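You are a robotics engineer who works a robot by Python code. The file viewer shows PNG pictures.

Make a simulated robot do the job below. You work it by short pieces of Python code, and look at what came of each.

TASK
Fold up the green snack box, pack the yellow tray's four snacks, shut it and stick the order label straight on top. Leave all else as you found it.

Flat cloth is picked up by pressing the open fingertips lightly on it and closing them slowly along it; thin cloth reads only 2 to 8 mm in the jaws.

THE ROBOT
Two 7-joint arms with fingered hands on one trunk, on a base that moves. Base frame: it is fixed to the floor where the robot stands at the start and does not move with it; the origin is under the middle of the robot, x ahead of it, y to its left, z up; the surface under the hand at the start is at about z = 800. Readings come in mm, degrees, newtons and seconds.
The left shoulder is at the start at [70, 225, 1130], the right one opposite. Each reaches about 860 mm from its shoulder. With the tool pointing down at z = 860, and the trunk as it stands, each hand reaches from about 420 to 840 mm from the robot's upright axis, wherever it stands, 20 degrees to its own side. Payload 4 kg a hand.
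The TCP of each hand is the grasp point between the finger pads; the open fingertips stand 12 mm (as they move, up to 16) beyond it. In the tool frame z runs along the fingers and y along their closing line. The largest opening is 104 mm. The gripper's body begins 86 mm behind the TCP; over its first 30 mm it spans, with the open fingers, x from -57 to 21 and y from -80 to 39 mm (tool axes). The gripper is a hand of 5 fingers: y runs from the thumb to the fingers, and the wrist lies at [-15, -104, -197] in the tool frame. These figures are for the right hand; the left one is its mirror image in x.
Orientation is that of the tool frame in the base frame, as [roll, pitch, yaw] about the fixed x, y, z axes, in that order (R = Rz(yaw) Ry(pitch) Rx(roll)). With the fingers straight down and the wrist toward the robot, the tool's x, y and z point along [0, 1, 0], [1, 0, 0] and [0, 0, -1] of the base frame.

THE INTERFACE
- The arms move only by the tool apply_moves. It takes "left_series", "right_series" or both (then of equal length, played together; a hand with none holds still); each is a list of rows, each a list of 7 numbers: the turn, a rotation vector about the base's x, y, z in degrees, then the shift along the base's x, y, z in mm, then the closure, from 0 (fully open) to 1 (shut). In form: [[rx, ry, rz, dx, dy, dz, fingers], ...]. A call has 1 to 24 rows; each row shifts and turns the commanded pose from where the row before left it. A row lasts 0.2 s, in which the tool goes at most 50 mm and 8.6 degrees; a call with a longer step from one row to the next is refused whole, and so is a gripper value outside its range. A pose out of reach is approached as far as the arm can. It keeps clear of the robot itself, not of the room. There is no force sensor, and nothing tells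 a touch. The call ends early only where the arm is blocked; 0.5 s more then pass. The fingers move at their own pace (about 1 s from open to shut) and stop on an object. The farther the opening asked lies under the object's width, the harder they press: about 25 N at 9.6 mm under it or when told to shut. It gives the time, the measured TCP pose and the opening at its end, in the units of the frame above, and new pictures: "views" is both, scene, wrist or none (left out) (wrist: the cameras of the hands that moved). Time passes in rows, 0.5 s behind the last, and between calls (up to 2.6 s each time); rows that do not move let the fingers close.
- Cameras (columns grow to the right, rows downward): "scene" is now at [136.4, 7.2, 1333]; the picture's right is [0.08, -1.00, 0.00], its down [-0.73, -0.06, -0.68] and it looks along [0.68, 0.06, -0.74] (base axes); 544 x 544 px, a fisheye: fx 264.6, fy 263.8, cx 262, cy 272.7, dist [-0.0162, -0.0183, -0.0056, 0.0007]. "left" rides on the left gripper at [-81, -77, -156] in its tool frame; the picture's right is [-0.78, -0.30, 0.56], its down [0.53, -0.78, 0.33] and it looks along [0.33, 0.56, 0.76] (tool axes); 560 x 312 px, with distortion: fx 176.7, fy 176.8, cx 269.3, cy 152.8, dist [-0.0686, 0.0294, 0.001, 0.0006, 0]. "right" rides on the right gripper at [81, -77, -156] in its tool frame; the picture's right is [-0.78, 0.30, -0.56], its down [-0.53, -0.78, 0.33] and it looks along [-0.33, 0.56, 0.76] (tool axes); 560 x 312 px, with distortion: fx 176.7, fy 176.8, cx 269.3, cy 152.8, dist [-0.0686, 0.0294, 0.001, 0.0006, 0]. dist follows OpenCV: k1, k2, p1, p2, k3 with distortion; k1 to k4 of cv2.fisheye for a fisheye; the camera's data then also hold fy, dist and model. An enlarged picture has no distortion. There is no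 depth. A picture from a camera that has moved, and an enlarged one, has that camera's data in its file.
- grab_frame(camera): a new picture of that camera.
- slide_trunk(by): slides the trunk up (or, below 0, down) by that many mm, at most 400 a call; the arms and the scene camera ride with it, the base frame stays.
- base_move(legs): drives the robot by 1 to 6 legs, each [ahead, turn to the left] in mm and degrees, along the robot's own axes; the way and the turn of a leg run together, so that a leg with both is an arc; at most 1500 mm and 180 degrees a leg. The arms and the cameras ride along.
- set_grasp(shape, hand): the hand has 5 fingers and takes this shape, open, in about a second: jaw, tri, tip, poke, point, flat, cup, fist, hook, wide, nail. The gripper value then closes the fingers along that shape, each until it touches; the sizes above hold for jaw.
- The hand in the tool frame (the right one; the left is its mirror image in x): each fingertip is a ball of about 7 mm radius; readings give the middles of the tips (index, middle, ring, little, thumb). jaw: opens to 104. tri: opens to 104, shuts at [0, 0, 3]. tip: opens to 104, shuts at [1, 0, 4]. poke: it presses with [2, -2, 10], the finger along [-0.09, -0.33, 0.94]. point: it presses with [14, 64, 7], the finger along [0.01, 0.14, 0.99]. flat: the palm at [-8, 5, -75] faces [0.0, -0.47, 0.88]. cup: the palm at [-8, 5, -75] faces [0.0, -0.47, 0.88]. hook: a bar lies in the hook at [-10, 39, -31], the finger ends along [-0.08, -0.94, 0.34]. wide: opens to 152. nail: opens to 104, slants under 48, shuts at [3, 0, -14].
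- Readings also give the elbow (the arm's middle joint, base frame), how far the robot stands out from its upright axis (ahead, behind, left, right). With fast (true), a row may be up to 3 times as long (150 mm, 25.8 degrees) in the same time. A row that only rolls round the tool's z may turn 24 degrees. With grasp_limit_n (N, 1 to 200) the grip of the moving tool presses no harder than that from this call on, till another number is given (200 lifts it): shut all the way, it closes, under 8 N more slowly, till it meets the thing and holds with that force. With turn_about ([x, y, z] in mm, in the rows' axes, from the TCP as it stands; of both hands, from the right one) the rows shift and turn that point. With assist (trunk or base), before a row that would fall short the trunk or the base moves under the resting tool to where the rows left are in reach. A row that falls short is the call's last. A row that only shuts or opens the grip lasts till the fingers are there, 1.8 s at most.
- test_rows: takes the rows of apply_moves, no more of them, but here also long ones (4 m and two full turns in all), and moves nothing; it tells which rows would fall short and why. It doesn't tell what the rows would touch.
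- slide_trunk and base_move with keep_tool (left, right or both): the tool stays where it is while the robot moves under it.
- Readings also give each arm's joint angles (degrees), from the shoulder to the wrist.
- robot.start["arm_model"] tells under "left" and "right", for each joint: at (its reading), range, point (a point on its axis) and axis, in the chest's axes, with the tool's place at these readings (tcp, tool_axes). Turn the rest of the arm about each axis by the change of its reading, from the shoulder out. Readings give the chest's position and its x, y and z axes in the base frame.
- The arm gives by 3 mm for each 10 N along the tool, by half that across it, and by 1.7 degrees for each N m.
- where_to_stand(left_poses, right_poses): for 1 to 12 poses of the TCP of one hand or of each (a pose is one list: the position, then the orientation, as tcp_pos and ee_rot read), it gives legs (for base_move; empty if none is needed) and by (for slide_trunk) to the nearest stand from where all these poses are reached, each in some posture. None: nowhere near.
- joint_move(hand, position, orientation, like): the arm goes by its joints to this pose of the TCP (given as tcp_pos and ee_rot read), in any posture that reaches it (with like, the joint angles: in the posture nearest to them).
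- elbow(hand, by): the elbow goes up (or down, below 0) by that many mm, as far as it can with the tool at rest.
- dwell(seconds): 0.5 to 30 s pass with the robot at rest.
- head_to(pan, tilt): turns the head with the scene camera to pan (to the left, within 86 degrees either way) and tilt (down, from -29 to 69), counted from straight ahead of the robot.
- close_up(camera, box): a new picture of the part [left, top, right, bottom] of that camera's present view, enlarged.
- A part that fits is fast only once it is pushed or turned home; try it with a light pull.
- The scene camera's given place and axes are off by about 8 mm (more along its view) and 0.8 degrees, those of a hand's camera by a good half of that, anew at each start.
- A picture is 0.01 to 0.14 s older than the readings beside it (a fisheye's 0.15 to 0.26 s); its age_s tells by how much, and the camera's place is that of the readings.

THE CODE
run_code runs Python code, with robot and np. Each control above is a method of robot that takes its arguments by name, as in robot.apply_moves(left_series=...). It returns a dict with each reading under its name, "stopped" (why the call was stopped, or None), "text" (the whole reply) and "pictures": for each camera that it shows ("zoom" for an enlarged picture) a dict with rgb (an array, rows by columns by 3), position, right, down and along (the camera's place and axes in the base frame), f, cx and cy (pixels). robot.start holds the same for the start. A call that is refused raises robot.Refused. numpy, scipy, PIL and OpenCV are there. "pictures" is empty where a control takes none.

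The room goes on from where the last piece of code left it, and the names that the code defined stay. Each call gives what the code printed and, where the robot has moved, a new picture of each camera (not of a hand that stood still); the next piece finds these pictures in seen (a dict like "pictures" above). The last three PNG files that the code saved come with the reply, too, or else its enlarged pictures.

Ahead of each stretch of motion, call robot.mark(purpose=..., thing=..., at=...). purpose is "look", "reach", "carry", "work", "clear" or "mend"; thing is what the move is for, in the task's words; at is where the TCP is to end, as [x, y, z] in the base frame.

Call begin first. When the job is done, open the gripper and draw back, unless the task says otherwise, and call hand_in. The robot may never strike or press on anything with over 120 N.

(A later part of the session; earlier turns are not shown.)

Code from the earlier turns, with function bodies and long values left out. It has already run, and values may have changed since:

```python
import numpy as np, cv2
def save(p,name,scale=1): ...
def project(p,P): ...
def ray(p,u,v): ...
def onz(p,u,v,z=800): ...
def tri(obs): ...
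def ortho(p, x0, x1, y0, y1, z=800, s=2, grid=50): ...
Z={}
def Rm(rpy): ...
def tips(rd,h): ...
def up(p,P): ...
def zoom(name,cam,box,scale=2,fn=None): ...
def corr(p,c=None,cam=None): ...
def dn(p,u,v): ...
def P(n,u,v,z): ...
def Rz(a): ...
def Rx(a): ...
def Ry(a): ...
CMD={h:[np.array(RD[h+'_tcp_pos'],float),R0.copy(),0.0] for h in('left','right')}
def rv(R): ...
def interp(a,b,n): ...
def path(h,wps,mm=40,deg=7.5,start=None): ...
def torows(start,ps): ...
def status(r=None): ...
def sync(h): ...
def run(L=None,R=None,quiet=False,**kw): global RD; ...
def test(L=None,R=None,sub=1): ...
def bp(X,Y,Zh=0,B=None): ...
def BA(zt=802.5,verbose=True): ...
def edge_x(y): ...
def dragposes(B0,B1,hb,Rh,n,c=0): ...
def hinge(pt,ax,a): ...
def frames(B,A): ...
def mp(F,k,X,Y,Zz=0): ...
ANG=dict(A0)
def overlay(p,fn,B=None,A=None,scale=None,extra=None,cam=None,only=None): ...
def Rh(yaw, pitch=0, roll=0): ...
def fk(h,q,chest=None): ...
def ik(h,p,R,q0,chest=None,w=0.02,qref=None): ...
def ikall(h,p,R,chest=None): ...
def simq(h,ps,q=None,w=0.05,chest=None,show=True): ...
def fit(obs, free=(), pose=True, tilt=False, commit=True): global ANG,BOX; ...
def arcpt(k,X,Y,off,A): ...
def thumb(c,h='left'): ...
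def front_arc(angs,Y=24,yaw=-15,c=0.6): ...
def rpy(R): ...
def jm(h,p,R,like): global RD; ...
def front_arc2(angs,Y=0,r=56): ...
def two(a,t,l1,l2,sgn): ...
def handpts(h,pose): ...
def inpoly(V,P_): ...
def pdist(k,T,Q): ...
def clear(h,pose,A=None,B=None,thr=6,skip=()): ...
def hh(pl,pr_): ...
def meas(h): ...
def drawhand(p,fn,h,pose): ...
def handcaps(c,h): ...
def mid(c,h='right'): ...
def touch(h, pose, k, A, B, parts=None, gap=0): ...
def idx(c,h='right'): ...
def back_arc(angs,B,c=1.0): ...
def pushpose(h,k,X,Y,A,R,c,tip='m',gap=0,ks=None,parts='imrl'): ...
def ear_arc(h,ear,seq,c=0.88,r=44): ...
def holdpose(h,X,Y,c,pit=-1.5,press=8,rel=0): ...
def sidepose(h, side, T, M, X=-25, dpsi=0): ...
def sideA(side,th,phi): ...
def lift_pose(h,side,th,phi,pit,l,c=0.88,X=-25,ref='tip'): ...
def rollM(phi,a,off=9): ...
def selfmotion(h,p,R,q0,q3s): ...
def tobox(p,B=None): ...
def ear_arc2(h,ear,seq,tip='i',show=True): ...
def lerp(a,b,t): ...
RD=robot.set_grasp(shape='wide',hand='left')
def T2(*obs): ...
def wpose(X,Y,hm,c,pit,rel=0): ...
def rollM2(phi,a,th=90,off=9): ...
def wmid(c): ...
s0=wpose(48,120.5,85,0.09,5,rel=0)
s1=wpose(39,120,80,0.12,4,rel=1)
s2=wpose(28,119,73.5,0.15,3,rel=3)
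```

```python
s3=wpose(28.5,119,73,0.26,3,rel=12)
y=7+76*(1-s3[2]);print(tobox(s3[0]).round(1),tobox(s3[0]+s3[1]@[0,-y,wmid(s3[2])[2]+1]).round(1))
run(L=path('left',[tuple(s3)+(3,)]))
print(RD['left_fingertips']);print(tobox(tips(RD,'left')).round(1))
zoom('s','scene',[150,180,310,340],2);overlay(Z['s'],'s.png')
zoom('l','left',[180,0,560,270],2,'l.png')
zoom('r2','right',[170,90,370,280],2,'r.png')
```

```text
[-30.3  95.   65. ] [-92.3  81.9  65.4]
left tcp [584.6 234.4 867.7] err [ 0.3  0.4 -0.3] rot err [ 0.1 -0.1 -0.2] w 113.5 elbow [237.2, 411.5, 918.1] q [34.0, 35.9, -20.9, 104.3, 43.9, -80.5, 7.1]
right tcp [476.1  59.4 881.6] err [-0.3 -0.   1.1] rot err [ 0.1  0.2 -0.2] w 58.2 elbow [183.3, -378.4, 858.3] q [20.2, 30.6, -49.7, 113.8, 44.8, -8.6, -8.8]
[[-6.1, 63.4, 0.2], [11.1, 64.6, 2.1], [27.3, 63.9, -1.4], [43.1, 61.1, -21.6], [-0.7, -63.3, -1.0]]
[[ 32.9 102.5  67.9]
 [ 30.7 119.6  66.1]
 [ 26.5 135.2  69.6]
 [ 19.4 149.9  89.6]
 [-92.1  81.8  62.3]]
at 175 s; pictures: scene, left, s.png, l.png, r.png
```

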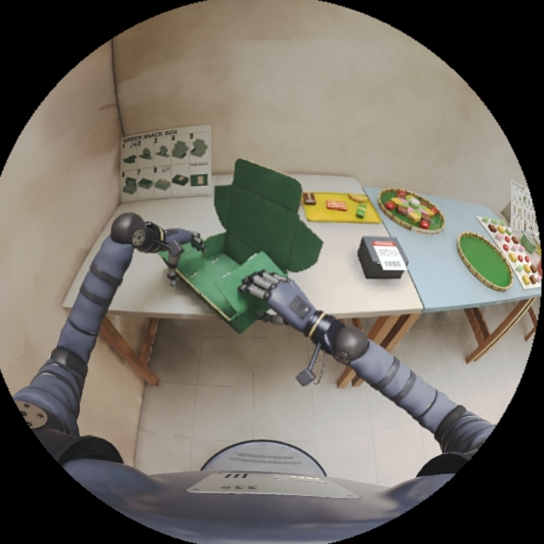

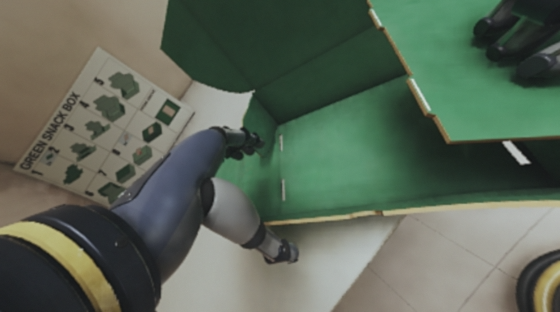

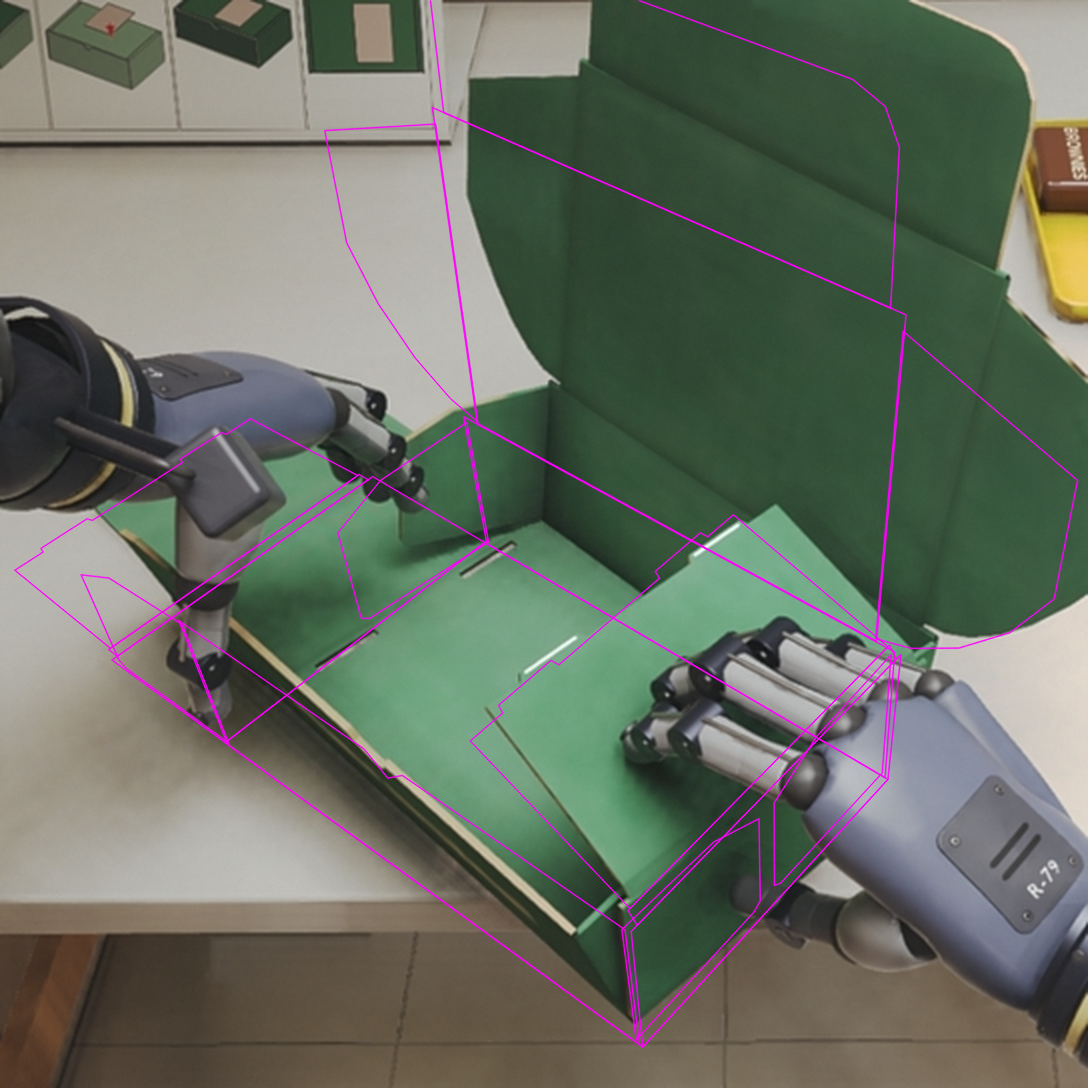

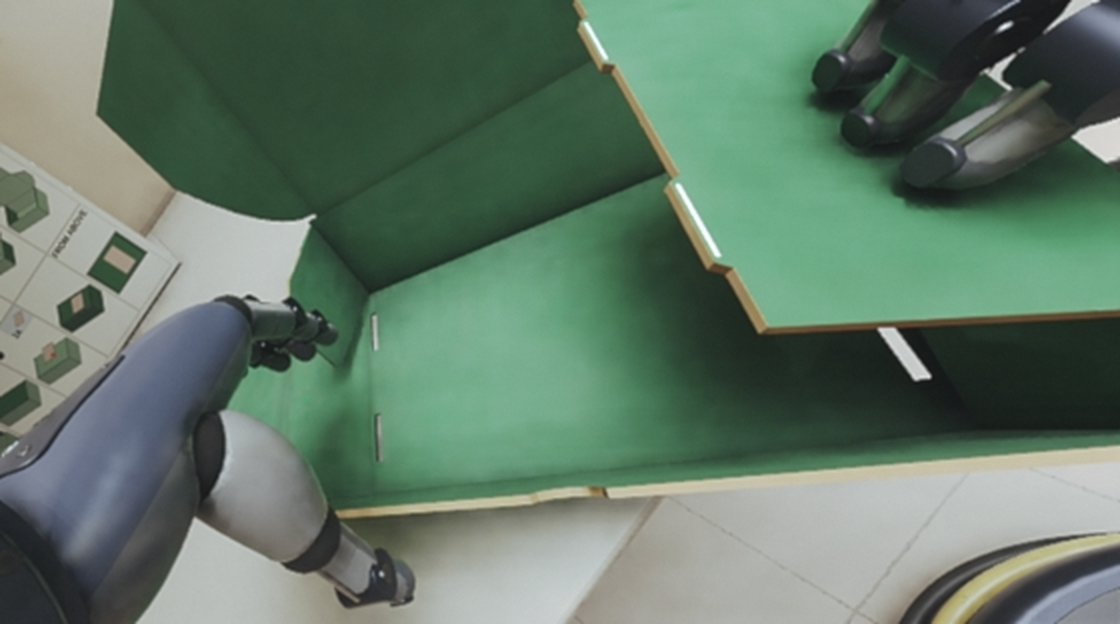

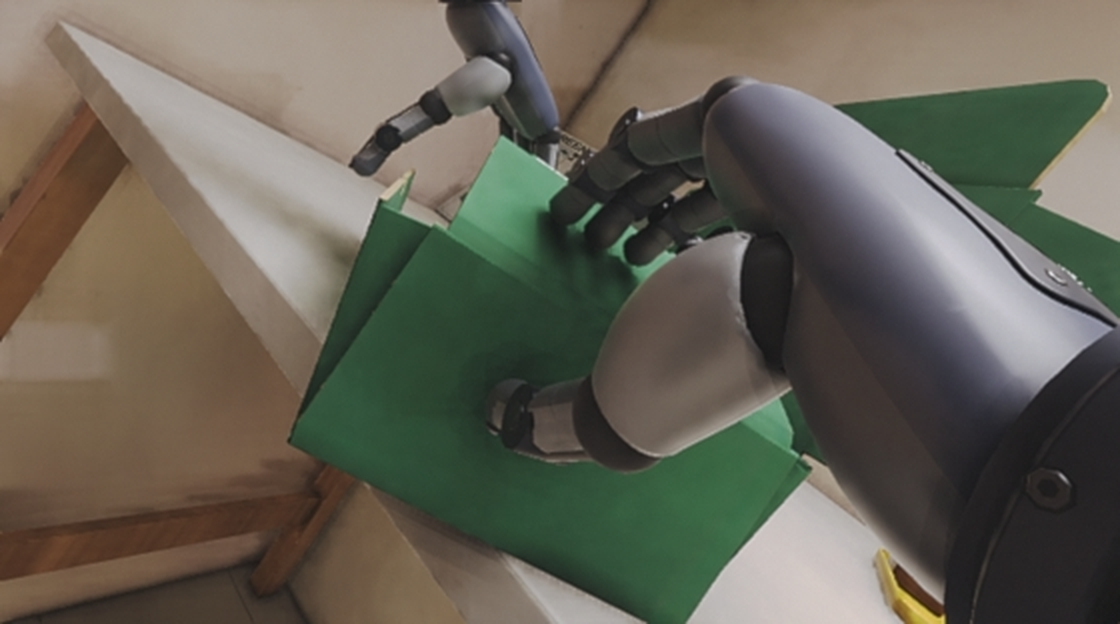

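```python
ANG.update(F=74,B=72,eBL=70,eFR=90,eBR=90)
BOX=[np.array([570.,135,803.]),-41]
fit([('s',636,1022,'base',-78,-117.5),('s',543,522,'base',78,116),('s',513,544,'base',57,111.5),('s',318,666,'base',-57,111.5),('s',577,932,'F',-154.3,-116),('s',552,383,'B',155.5,116),('s',933,630,'B',155.5,-116),('s',486,710,'IR',-70.5,-279.5),('s',778,506,'IR',70.5,-279.5),('s',622,906,'SR',-78,-195.5),('s',458,411,'eBL',149.5,162.5),('s',401,538,'eBL',81,186),('s',124,534,'eFL',-136,188),
('l',371,291,'base',78,116),('l',375,313,'base',57,111.5),('l',379,460,'base',-57,111.5),('l',763,331,'IR',-70.5,-279.5),('l',313,220,'B',155.5,116),('l',290,287,'eBL',149.5,162.5),('l',607,492,'F',-154.3,-10),
('r2',290,441,'base',-78,-117.5),('r2',435,226,'SR',-78,-195.5),('r2',500,137,'IR',-70.5,-279.5),('r2',380,200,'F',-154.3,-116),('r2',810,462,'B',155.5,-116)],free=['F','B','eBL','SR',('TR','IR')],tilt=False)
overlay(Z['s'],'s.png');overlay(Z['l'],'l.png');overlay(Z['r2'],'r.png')
print(tobox(tips(RD,'left')).round(1));print(tobox(tips(RD,'right')).round(1))
for c in[(-78,-117.5),(78,-117.5),(-78,117.5),(0,-60),(-20,-90)]:
    p=bp(*c,0);print(c,p.round(),round(p[0]-edge_x(p[1])))
```

```text
box [573.  127.9 803. ] [-39.6] {'F': np.float64(77.7), 'B': np.float64(81.6), 'eBL': np.float64(70.4), 'SR': np.float64(87.4), 'TR': np.float64(34.1), 'IR': np.float64(34.1)} res [1.2 2.8 2.4 2.  1.3 2.9 4.1 1.5 1.2 1.3 5.3 2.5 1.1 2.3 1.7 1.3 0.6 4.9 3.9 0.3 2.3 1.2 1.2 0.8 2.9]
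[[   3.   103.4   67.9]
 [  -1.2  120.1   66.1]
 [  -7.1  135.2   69.6]
 [ -15.7  149.    89.6]
 [-118.9   68.9   62.3]]
[[ -39.4  -92.4  106.3]
 [ -21.7  -89.7  106.2]
 [  -5.   -91.3  109.5]
 [   9.7  -97.8  117.9]
 [ -29.6 -133.4   46.2]]
(-78, -117.5) [438.  87. 803.] -56
(78, -117.5) [558. -12. 803.] 56
(-78, 117.5) [588. 268. 803.] 109
(0, -60) [535.  82. 803.] 40
(-20, -90) [500.  71. 803.] 5
at 175 s; pictures: s.png, l.png, r.png
```

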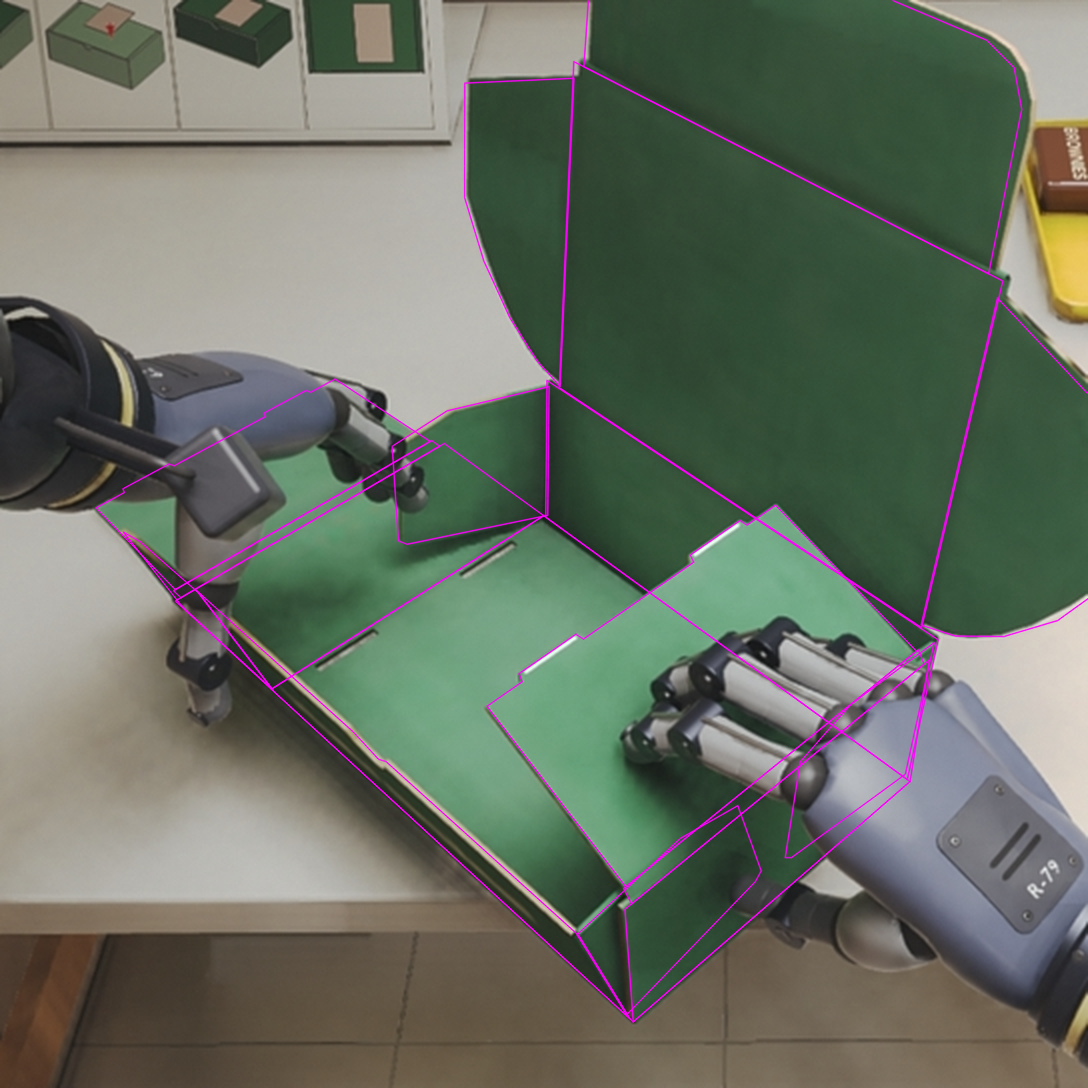

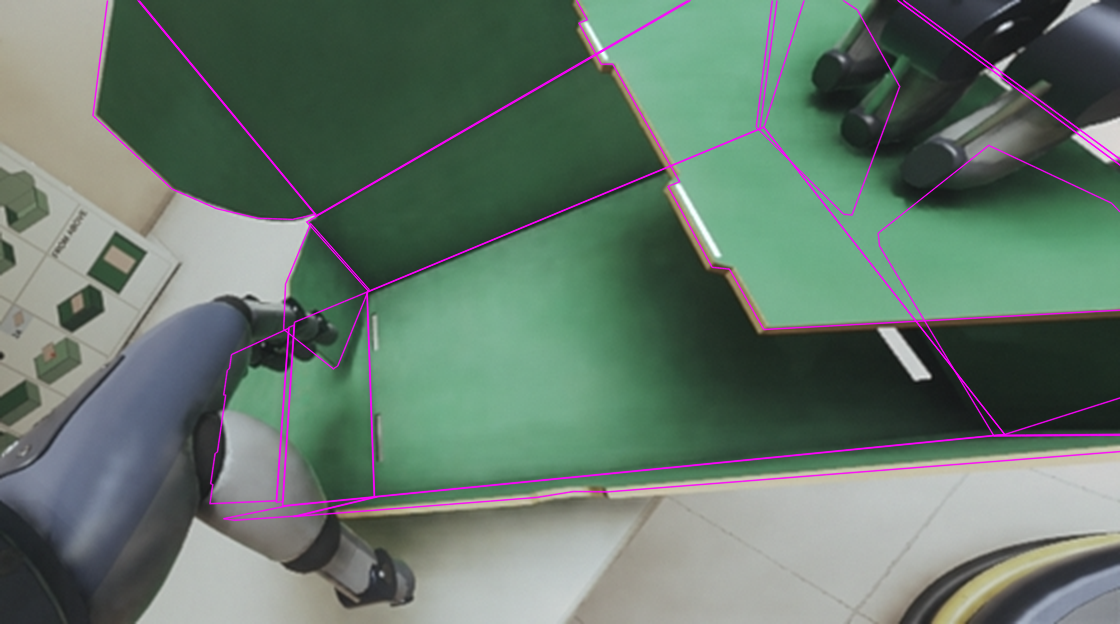

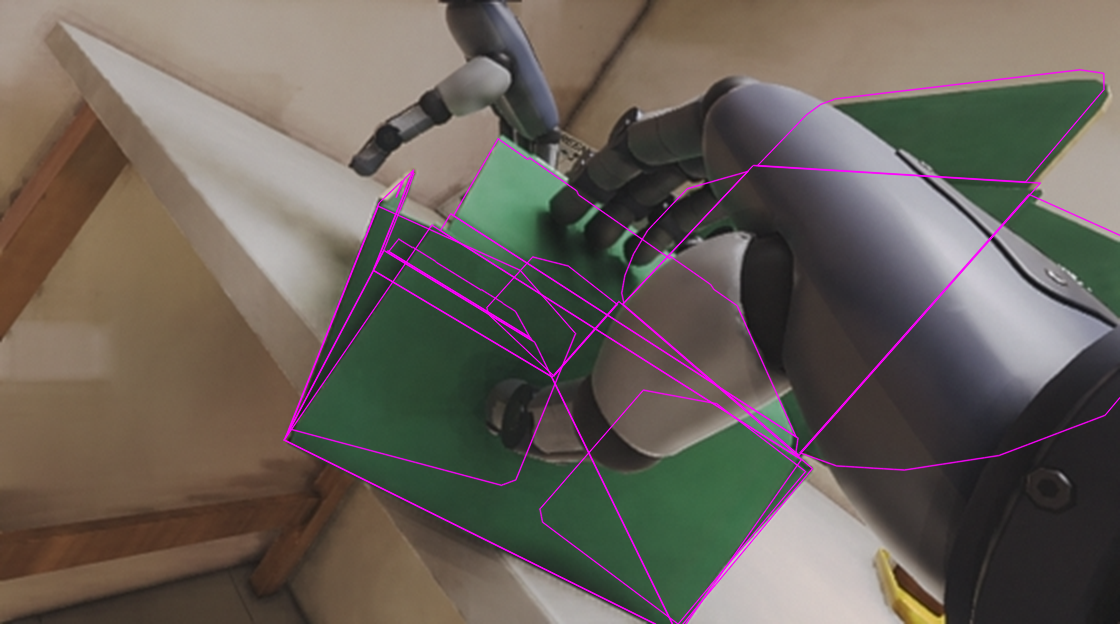

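```python
ANG.update(F=76.5)
for X,pit,c in[(-30,0,0.2),(-26,0,0.2),(-22,0,0.2),(-26,-6,0.2),(-26,-10,0.2),(-26,-13,0.2),(-26,-16,0.2),(-18,-2,0.27)]:
    p=holdpose('left',X,55,c,pit,0)
    out=[]
    for f in (72,76,80,84,88,92):
        a=dict(ANG);a['F']=f;N,Q,r=handpts('left',p);d,zz,ins=pdist('F',frames(BOX,a)['F'],Q);d=np.where(zz>0,-d,d)-r;m=np.array([n[0]=='t' for n in N]);i=np.where(m)[0][d[m].argmin()]
        out.append('%d:%s %.0f'%(f,N[i],d[i]))
    print(X,pit,c,out,clear('left',p,{'F':88},thr=4,skip=('base',)))
print(simq('left',[holdpose('left',-26,55,0.2,0,0),holdpose('left',-26,55,0.2,-12,8)]))
```

```text
-30 0 0.2 ['72:t0 -45', '76:t0 4', '80:t0 9', '84:t0 14', '88:t0 18', '92:t0 24'] TABLE:m3 2
-26 0 0.2 ['72:t0 -45', '76:t0 1', '80:t0 5', '84:t0 10', '88:t0 15', '92:t0 20'] TABLE:m3 2
-22 0 0.2 ['72:t0 -44', '76:t0 -43', '80:t0 1', '84:t0 6', '88:t0 11', '92:t0 16'] TABLE:m3 2
-26 -6 0.2 ['72:t0 -53', '76:t0 -51', '80:t0 -50', '84:t0 6', '88:t0 10', '92:t0 15'] TABLE:m3 2
-26 -10 0.2 ['72:t0 -59', '76:t0 -56', '80:t0 -54', '84:t0 -53', '88:t0 9', '92:t0 13'] TABLE:m3 2
-26 -13 0.2 ['72:t0 -64', '76:t0 -61', '80:t0 -58', '84:t0 -57', '88:t0 -56', '92:t0 13'] TABLE:m3 2
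-26 -16 0.2 ['72:t0 -69', '76:t0 -65', '80:t0 -62', '84:t0 -60', '88:t0 -59', '92:t0 13'] TABLE:m3 2
-18 -2 0.27 ['72:t0 -49', '76:t0 -46', '80:t0 -44', '84:t0 -2', '88:t0 2', '92:t0 7'] F:t0(out)2 | TABLE:m3 2
0 [ 28.  37. -23. 104.  54. -76.  -9.] 0.0 [213. 418. 903.]
1 [ 38.  34. -30.  98.  52. -89.  -7.] 0.0 [254. 400. 918.]
[array([ 28.4041873 ,  37.25112686, -23.44228598, 104.16356985,  53.55906505, -76.40703054,  -9.4991833 ]), array([ 37.68461864,  33.64057879, -29.76715262,  97.93917538,  51.52345303, -88.83746393,  -6.96774553])]
at 175 s; pictures: none, as the robot has not moved
```

```python
def touchF(p,h='left'):
    for f in np.arange(60,100,1.0):
        a=dict(ANG);a['F']=f;N,Q,r=handpts(h,p);d,zz,ins=pdist('F',frames(BOX,a)['F'],Q);m=np.array([n[0]=='t' for n in N])
        pen=np.where(ins&(zz>0),-99,d-r)[m].min()
        if pen>0 and f>60:
            # also demand that larger angles are free
            if all(np.where((z:=pdist('F',frames(BOX,dict(a,F=g))['F'],Q))[2]&(z[1]>0),-99,z[0]-r)[m].min()>0 for g in (f+2,f+4)): return f
for X,pit,c in[(-18,-2,0.27),(-20,-1,0.1),(-20,-1,0.15),(-20,-1,0.3),(-20,-1,0.38),(-20,-1,0.45),(-16,-1,0.05),(-16,-1,0.3),(-16,-1,0.36)]:
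    p=holdpose('left',X,55,c,pit,0);print(X,pit,c,touchF(p),tobox(p[0]+p[1]@thumb(c)).round(1))
```

```text
-18 -2 0.27 86.0 [-107.8   44.2   12.1]
-20 -1 0.1 77.0 [-127.6   44.2   10.9]
-20 -1 0.15 79.0 [-122.4   44.2   10.8]
-20 -1 0.3 85.0 [-106.8   44.2   10.5]
-20 -1 0.38 89.0 [-98.4  44.2  10.4]
-20 -1 0.45 92.0 [-91.2  44.2  10.2]
-16 -1 0.05 78.0 [-128.8   44.2   11. ]
-16 -1 0.3 89.0 [-102.8   44.2   10.5]
-16 -1 0.36 91.0 [-96.5  44.2  10.4]
at 175 s; pictures: none, as the robot has not moved
```

```python
h0=holdpose('left',-20,62,0.06,-1.5,-25);h1=holdpose('left',-18,55,0.06,-2,-4);h2=holdpose('left',-18,55,0.06,-2,7);h3=holdpose('left',-18,55,0.33,-2,7)
robot.mark(purpose='reach',thing='green snack box: hold the base and the front wall',at=[float(v) for v in h3[0]])
RD=robot.set_grasp(shape='jaw',hand='left');CMD['left'][2]=0.0
ps=path('left',[tuple(h0)+(22,),tuple(h1)+(12,),tuple(h2)+(6,)],deg=7)
for x in ps: print(tobox(x[0]).round(),clear('left',x,thr=3,skip=('base',)))
ps+=path('left',[tuple(h3)+(4,)],start=ps[-1])
run(L=ps)
print(RD['left_fingertips']);print(tobox(tips(RD,'left')).round(1))
ANG['F']=88.5
zoom('s','scene',[150,180,310,340],2);overlay(Z['s'],'s.png')
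zoom('l','left',[240,0,560,180],2);overlay(Z['l'],'l.png')
zoom('r2','right',[170,90,370,280],2);overlay(Z['r2'],'r.png')
```

```text
[-65.  76.  56.] 
[-70.  64.  47.] 
[-76.  51.  37.] 
[-75.  47.  27.] 
[-74.  44.  17.] 
[-74.  44.  11.] F:t0(out)-1 | TABLE:m3 1
[-74.  44.   6.] F:t0(out)-4 | TABLE:m3 -4
left tcp [555.1 200.3 815.5] err [-0.1  0.4  7. ] rot err [-0.7 -0.8  0.1] w 84.8 elbow [229.6, 407.9, 903.3] q [31.4, 35.4, -25.5, 101.4, 52.5, -77.3, -9.2]
right tcp [475.2  59.8 881.2] err [-1.2  0.4  0.7] rot err [ 0.1 -0.1 -0.1] w 58.6 elbow [183.3, -378.4, 858.3] q [20.3, 30.7, -49.9, 113.6, 44.9, -8.2, -8.8]
[[-5.8, 43.6, 7.0], [11.9, 44.6, 3.5], [28.3, 46.9, -0.1], [43.1, 46.5, -13.9], [0.0, -42.8, 3.6]]
[[ -16.5   38.6    4.8]
 [ -15.5   56.3    8.3]
 [ -13.2   72.7   11.9]
 [ -13.4   87.5   25.7]
 [-102.9   44.2    9.6]]
at 179 s; pictures: scene, left, s.png, l.png, r.png
```

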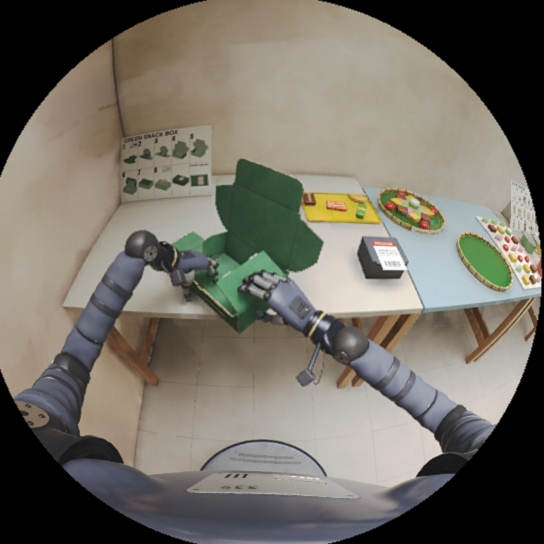

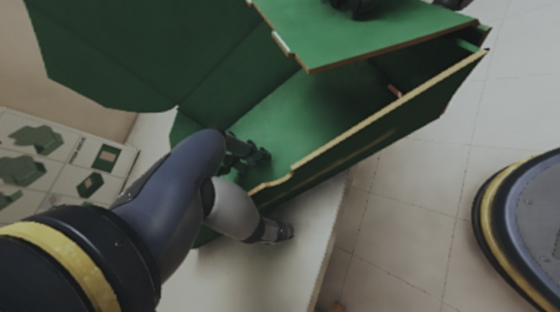

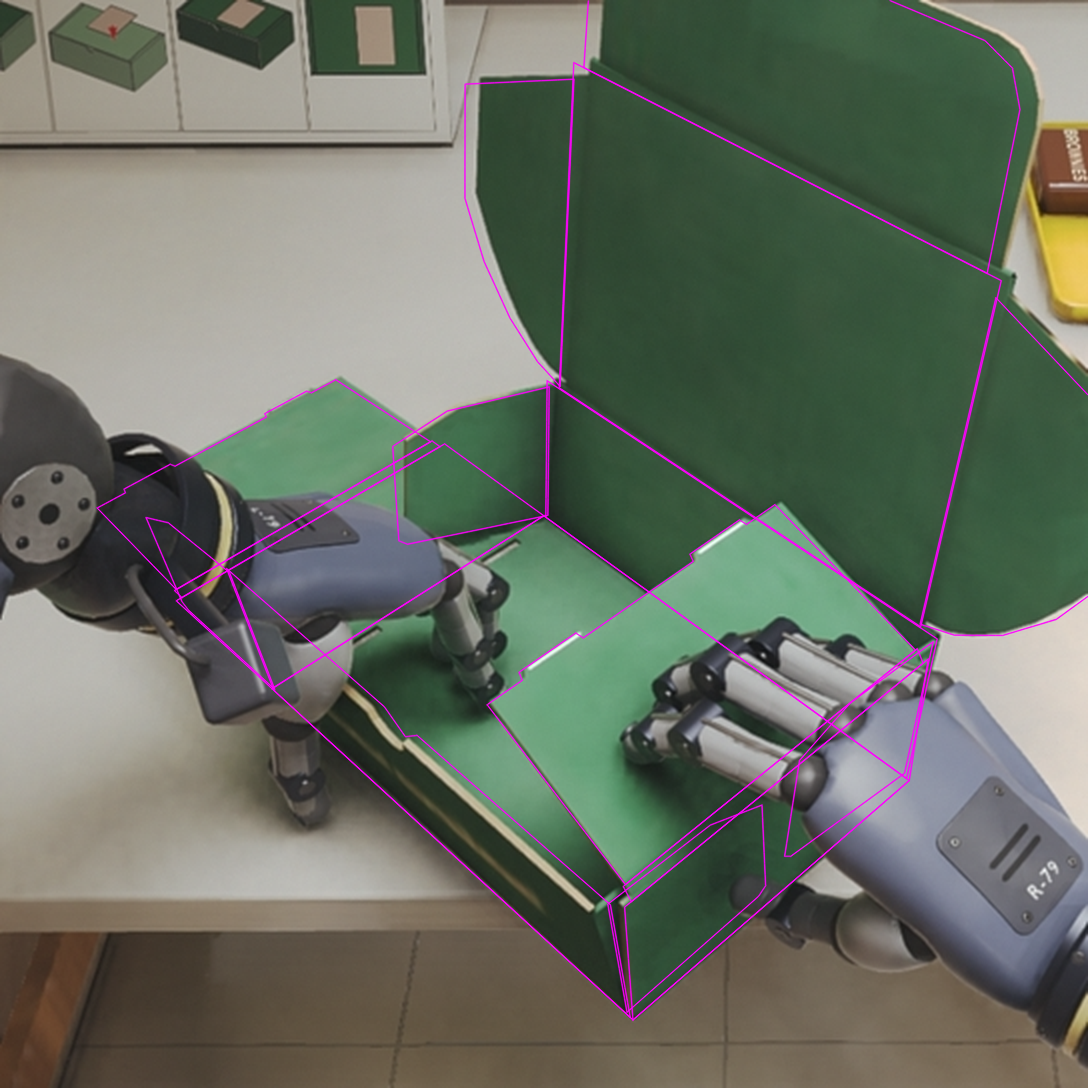

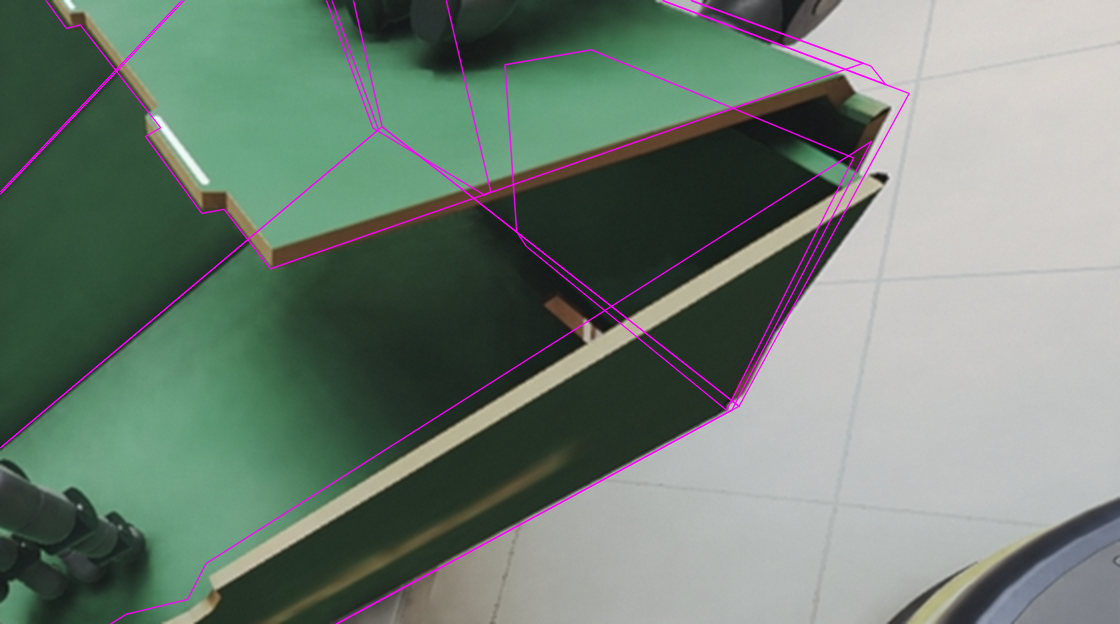

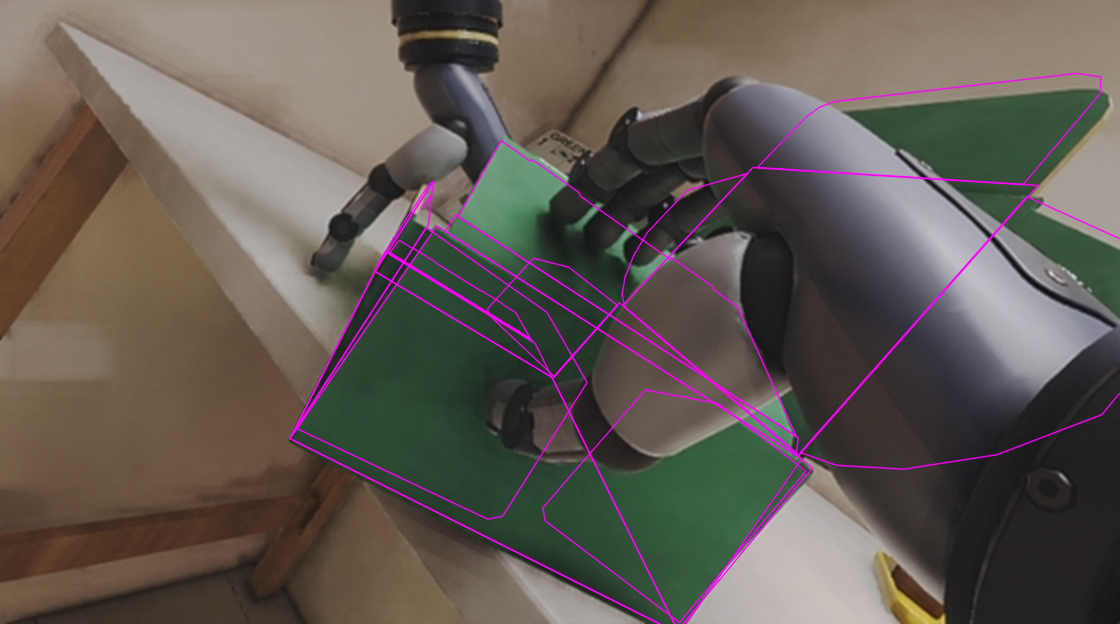

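```python
BOX=[np.array([573.8,127.8,803.]),-39.8]
def rollpose(h,side,phi,a,th,T,Xm,dpsi=0):
    p=sidepose(h,side,T,rollM2(phi,a,th),X=0,dpsi=dpsi)
    m=tobox(p[0]+p[1]@mid(p[2],h));p[0]=p[0]+Rz(BOX[1])@[Xm-m[0],0,0]
    return p
RS2=[(85,35,88,(-13,46),5),(102,35.5,88.5,(-12,46),3.5),(118,36,89,(-11,45),2),(134,37,89,(-10,44),1),(150,38,89.5,(-9.5,42),0),(165,39,90,(-9,40),0),(176,40,90,(-9,38),0)]
RP2=[rollpose('right','R',ph,a,th,T,-21.7,d) for ph,a,th,T,d in RS2]
for x in [CMD['right']]+RP2: print(tobox(x[0]).round(1),rpy(x[1]).round(1),round(x[2],2),tobox(x[0]+x[1]@mid(x[2])).round(1),hh(CMD['left'],x))
h4=holdpose('left',-17,55,0.41,-2,7)
robot.mark(purpose='work',thing='green snack box: right inner wall',at=[float(v) for v in RP2[-1][0]])
run(L=path('left',[tuple(h4)+(3,)]),R=path('right',[tuple(x)+(5,) for x in RP2[:2]],deg=5))
print(RD['right_fingertips'])
ANG.update(sideA('R',88.5,102))
zoom('s','scene',[190,220,330,360],2);overlay(Z['s'],'s.png')
zoom('l','left',[240,0,560,180],2,'l.png')
```

```text
[ -31.1 -114.9   77.5] [124.2  -0.  146.8] 0.44 [-22.8 -90.2 105.4] cam-i2 93
[ -30.4 -108.8   73.2] [132.8   0.  145.2] 0.47 [-21.7 -81.6  96.1] cam-i2 90
[ -31.  -105.8   67.8] [142.    0.  143.7] 0.52 [-21.7 -77.5  84.6] cam-i1 84
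[ -31.7 -104.4   61.8] [150.    0.  142.2] 0.57 [-21.7 -76.8  73.1] cam-i1 82
[ -32.3 -104.8   55.9] [157.9   0.  141.2] 0.64 [-21.7 -79.5  62. ] cam-i1 84
[ -32.7 -106.7   49.8] [165.5   0.  140.2] 0.72 [-21.7 -84.9  51.6] palm-m1 82
[ -32.7 -109.8   44.9] [172.    0.  140.2] 0.8 [-21.7 -92.3  43.5] cam-i1 82
[ -32.7 -113.1   41.6] [175.3   0.  140.2] 0.87 [-21.7 -99.2  39. ] cam-i1 82
left tcp [559.3 198.2 816.1] err [-0.8  1.7  7.8] rot err [-0.8 -1.1  0.2] w 82.1 elbow [233.6, 405.0, 904.1] q [32.3, 34.6, -26.0, 100.3, 52.3, -77.2, -9.3]
right tcp [480.8  66.1 872.3] err [-1.5 -0.3  1.5] rot err [ 0.2 -0.2  0.1] w 50.8 elbow [191.6, -331.9, 841.8] q [20.6, 20.9, -42.1, 117.5, 33.4, -40.6, -0.7]
[[5.7, 32.0, 3.3], [-11.4, 32.4, 3.0], [-27.7, 31.8, 0.3], [-42.3, 35.2, -11.7], [0.0, -32.8, 3.2]]
at 180 s; pictures: scene, right, left, s.png, l.png
```

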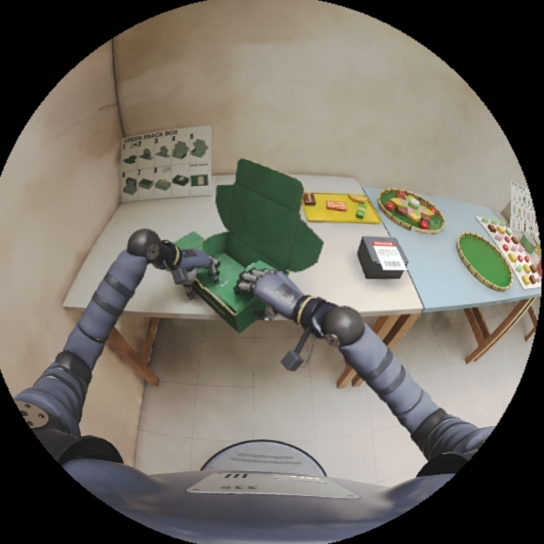

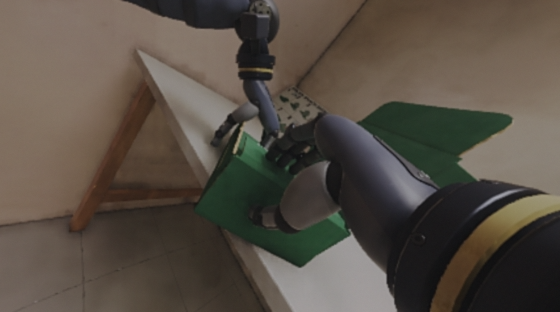

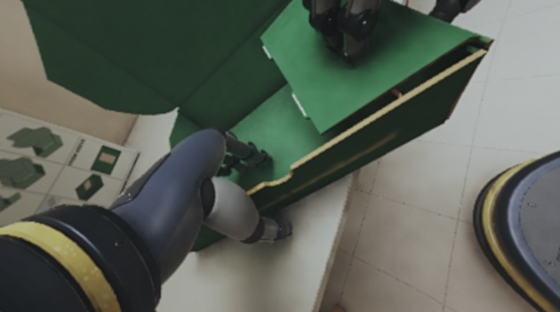

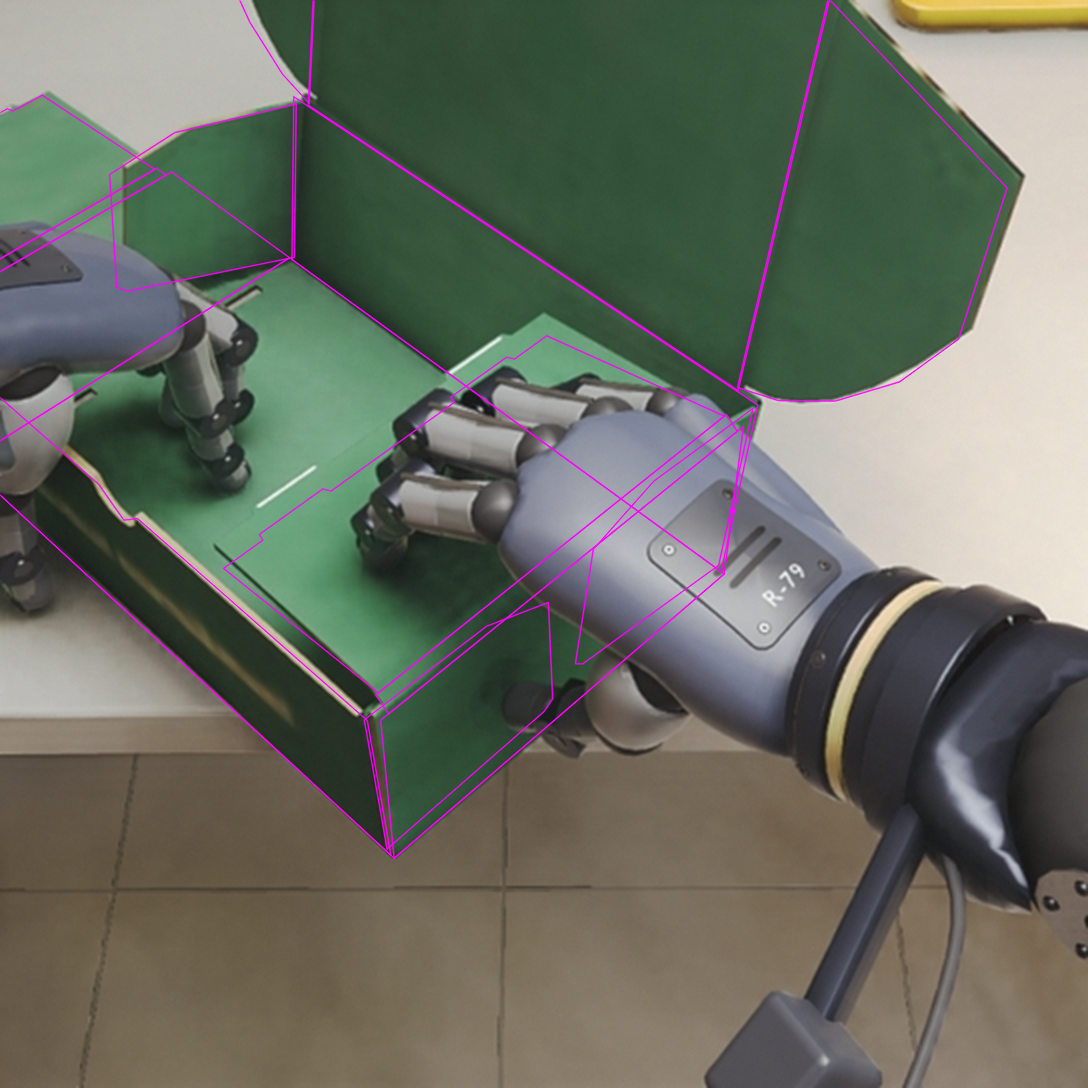

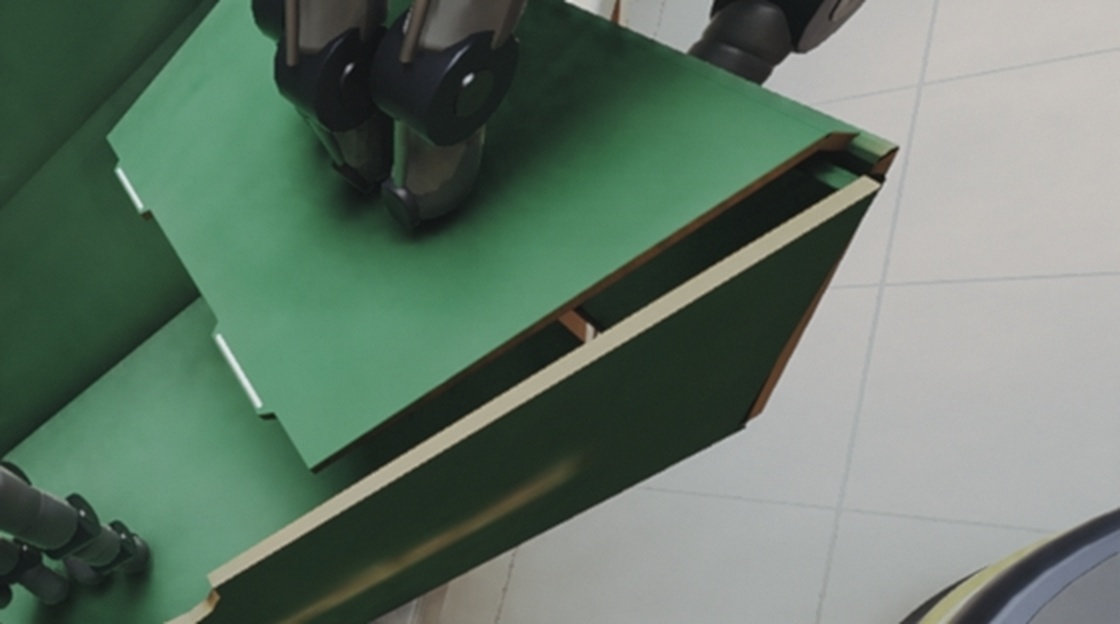

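```python
run(R=path('right',[tuple(x)+(5,) for x in RP2[2:4]],deg=5))
print(RD['right_fingertips'])
ANG.update(sideA('R',89,130))
zoom('s','scene',[190,220,330,360],2);overlay(Z['s'],'s.png')
zoom('l','left',[240,0,560,180],2,'l.png')
```

```text
left tcp [559.3 198.1 816.2] err [-0.8  1.6  7.9] rot err [-0.6 -0.8  0.1] w 82.1 elbow [233.3, 401.9, 902.8] q [31.9, 33.8, -25.1, 100.2, 51.7, -78.0, -10.0]
right tcp [482.2  68.6 864.4] err [0.3 0.7 5.5] rot err [ 0.5 -0.7 -0.3] w 41.0 elbow [230.5, -293.6, 850.8] q [27.3, 14.7, -43.2, 116.5, 28.4, -63.4, 6.0]
[[5.8, 29.1, 4.0], [-10.9, 29.1, 3.9], [-27.8, 27.3, -0.7], [-41.2, 29.5, -11.7], [-0.3, -24.1, 3.3]]
at 181 s; pictures: scene, right, s.png, l.png
```

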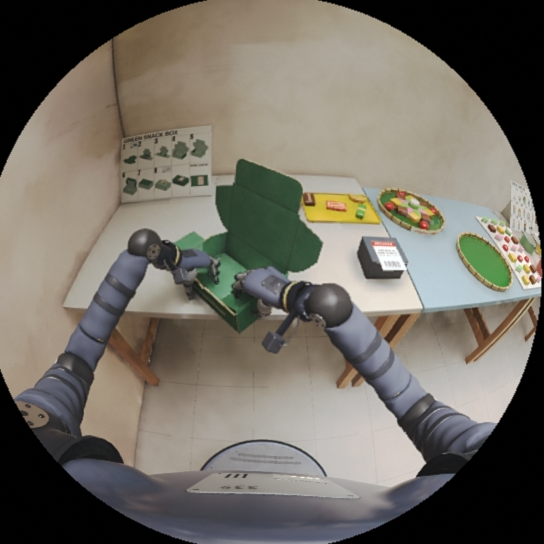

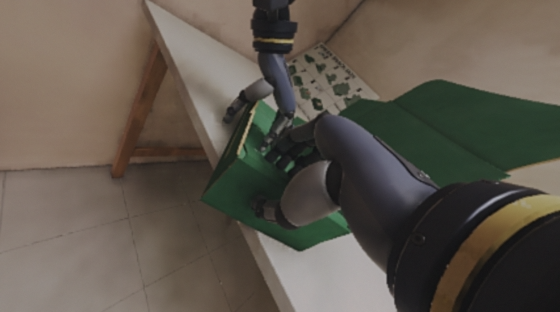

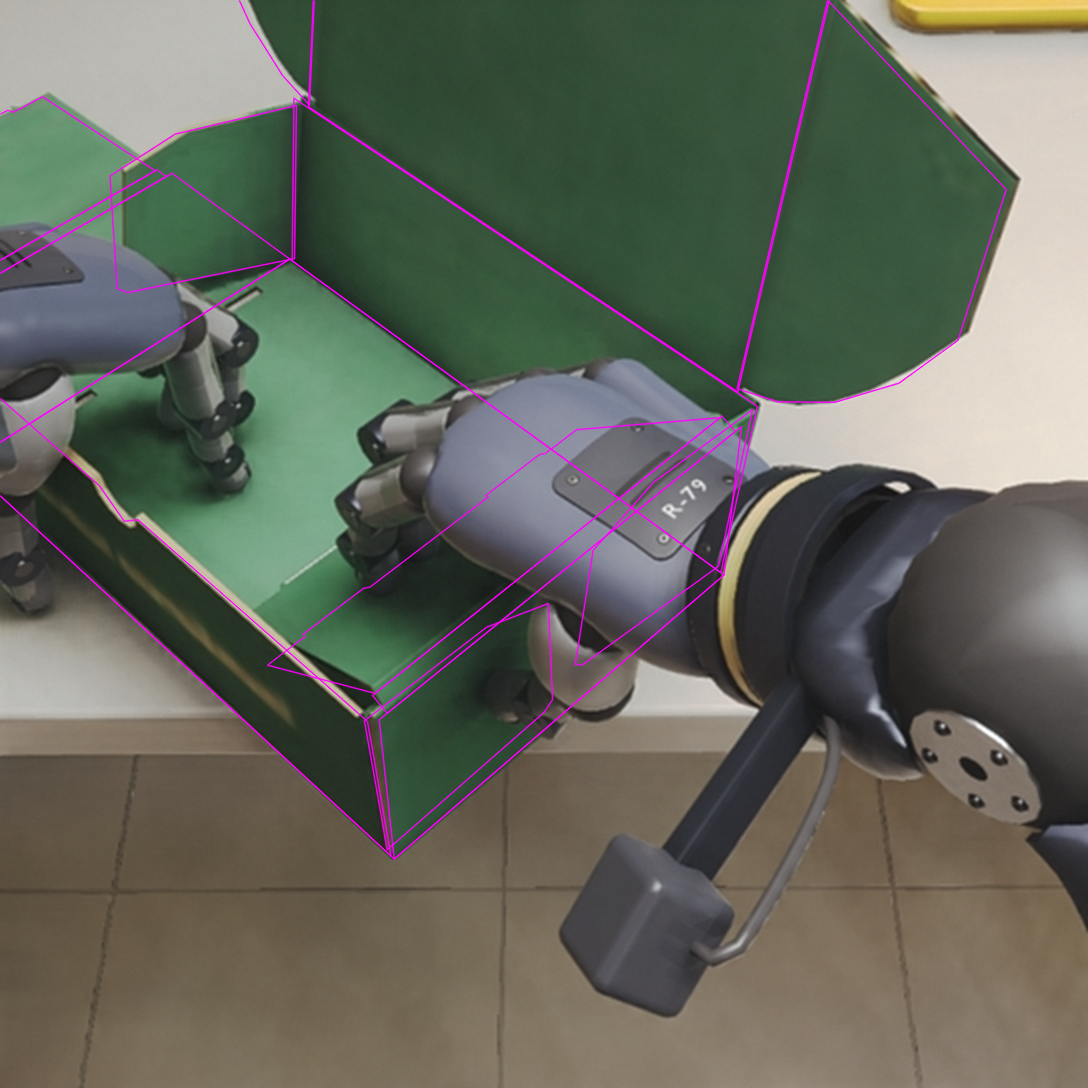

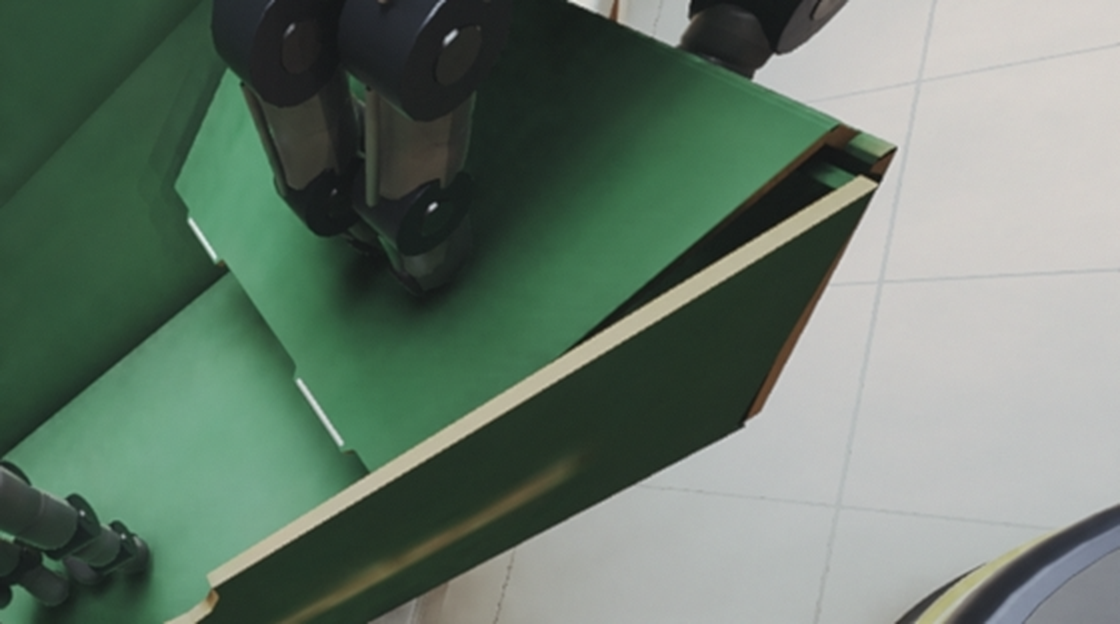

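```python
run(R=path('right',[tuple(x)+(4,) for x in RP2[4:6]],deg=5))
print(RD['right_fingertips']);print(tobox(tips(RD,'right')).round(1))
ANG.update(sideA('R',89,155))
zoom('s','scene',[190,220,330,360],2);overlay(Z['s'],'s.png')
zoom('l','left',[280,0,560,156],2,'l.png')
zoom('r2','right',[170,110,370,280],2,'r.png')
```

```text
left tcp [558.9 198.2 816.2] err [-1.2  1.7  7.9] rot err [-0.5 -0.9  0.2] w 82.3 elbow [233.1, 400.6, 904.7] q [31.9, 33.8, -25.2, 100.0, 51.6, -78.0, -10.0]
right tcp [479.1  66.7 866. ] err [ 0.7  2.3 18.1] rot err [ 1.5 -2.4  0.1] w 43.3 elbow [269.4, -276.0, 873.0] q [35.8, 11.5, -46.4, 112.8, 30.6, -78.3, 10.3]
[[6.1, 31.2, 4.9], [-11.1, 33.1, 3.1], [-27.9, 27.6, -0.7], [-41.2, 29.5, -11.7], [-0.3, -24.1, 3.3]]
[[ -39.8  -76.    63.9]
 [ -22.7  -74.4   66.3]
 [  -5.9  -80.5   69.2]
 [   7.2  -80.7   80.6]
 [ -33.2 -130.6   55.3]]
at 186 s; pictures: scene, right, s.png, l.png, r.png
```

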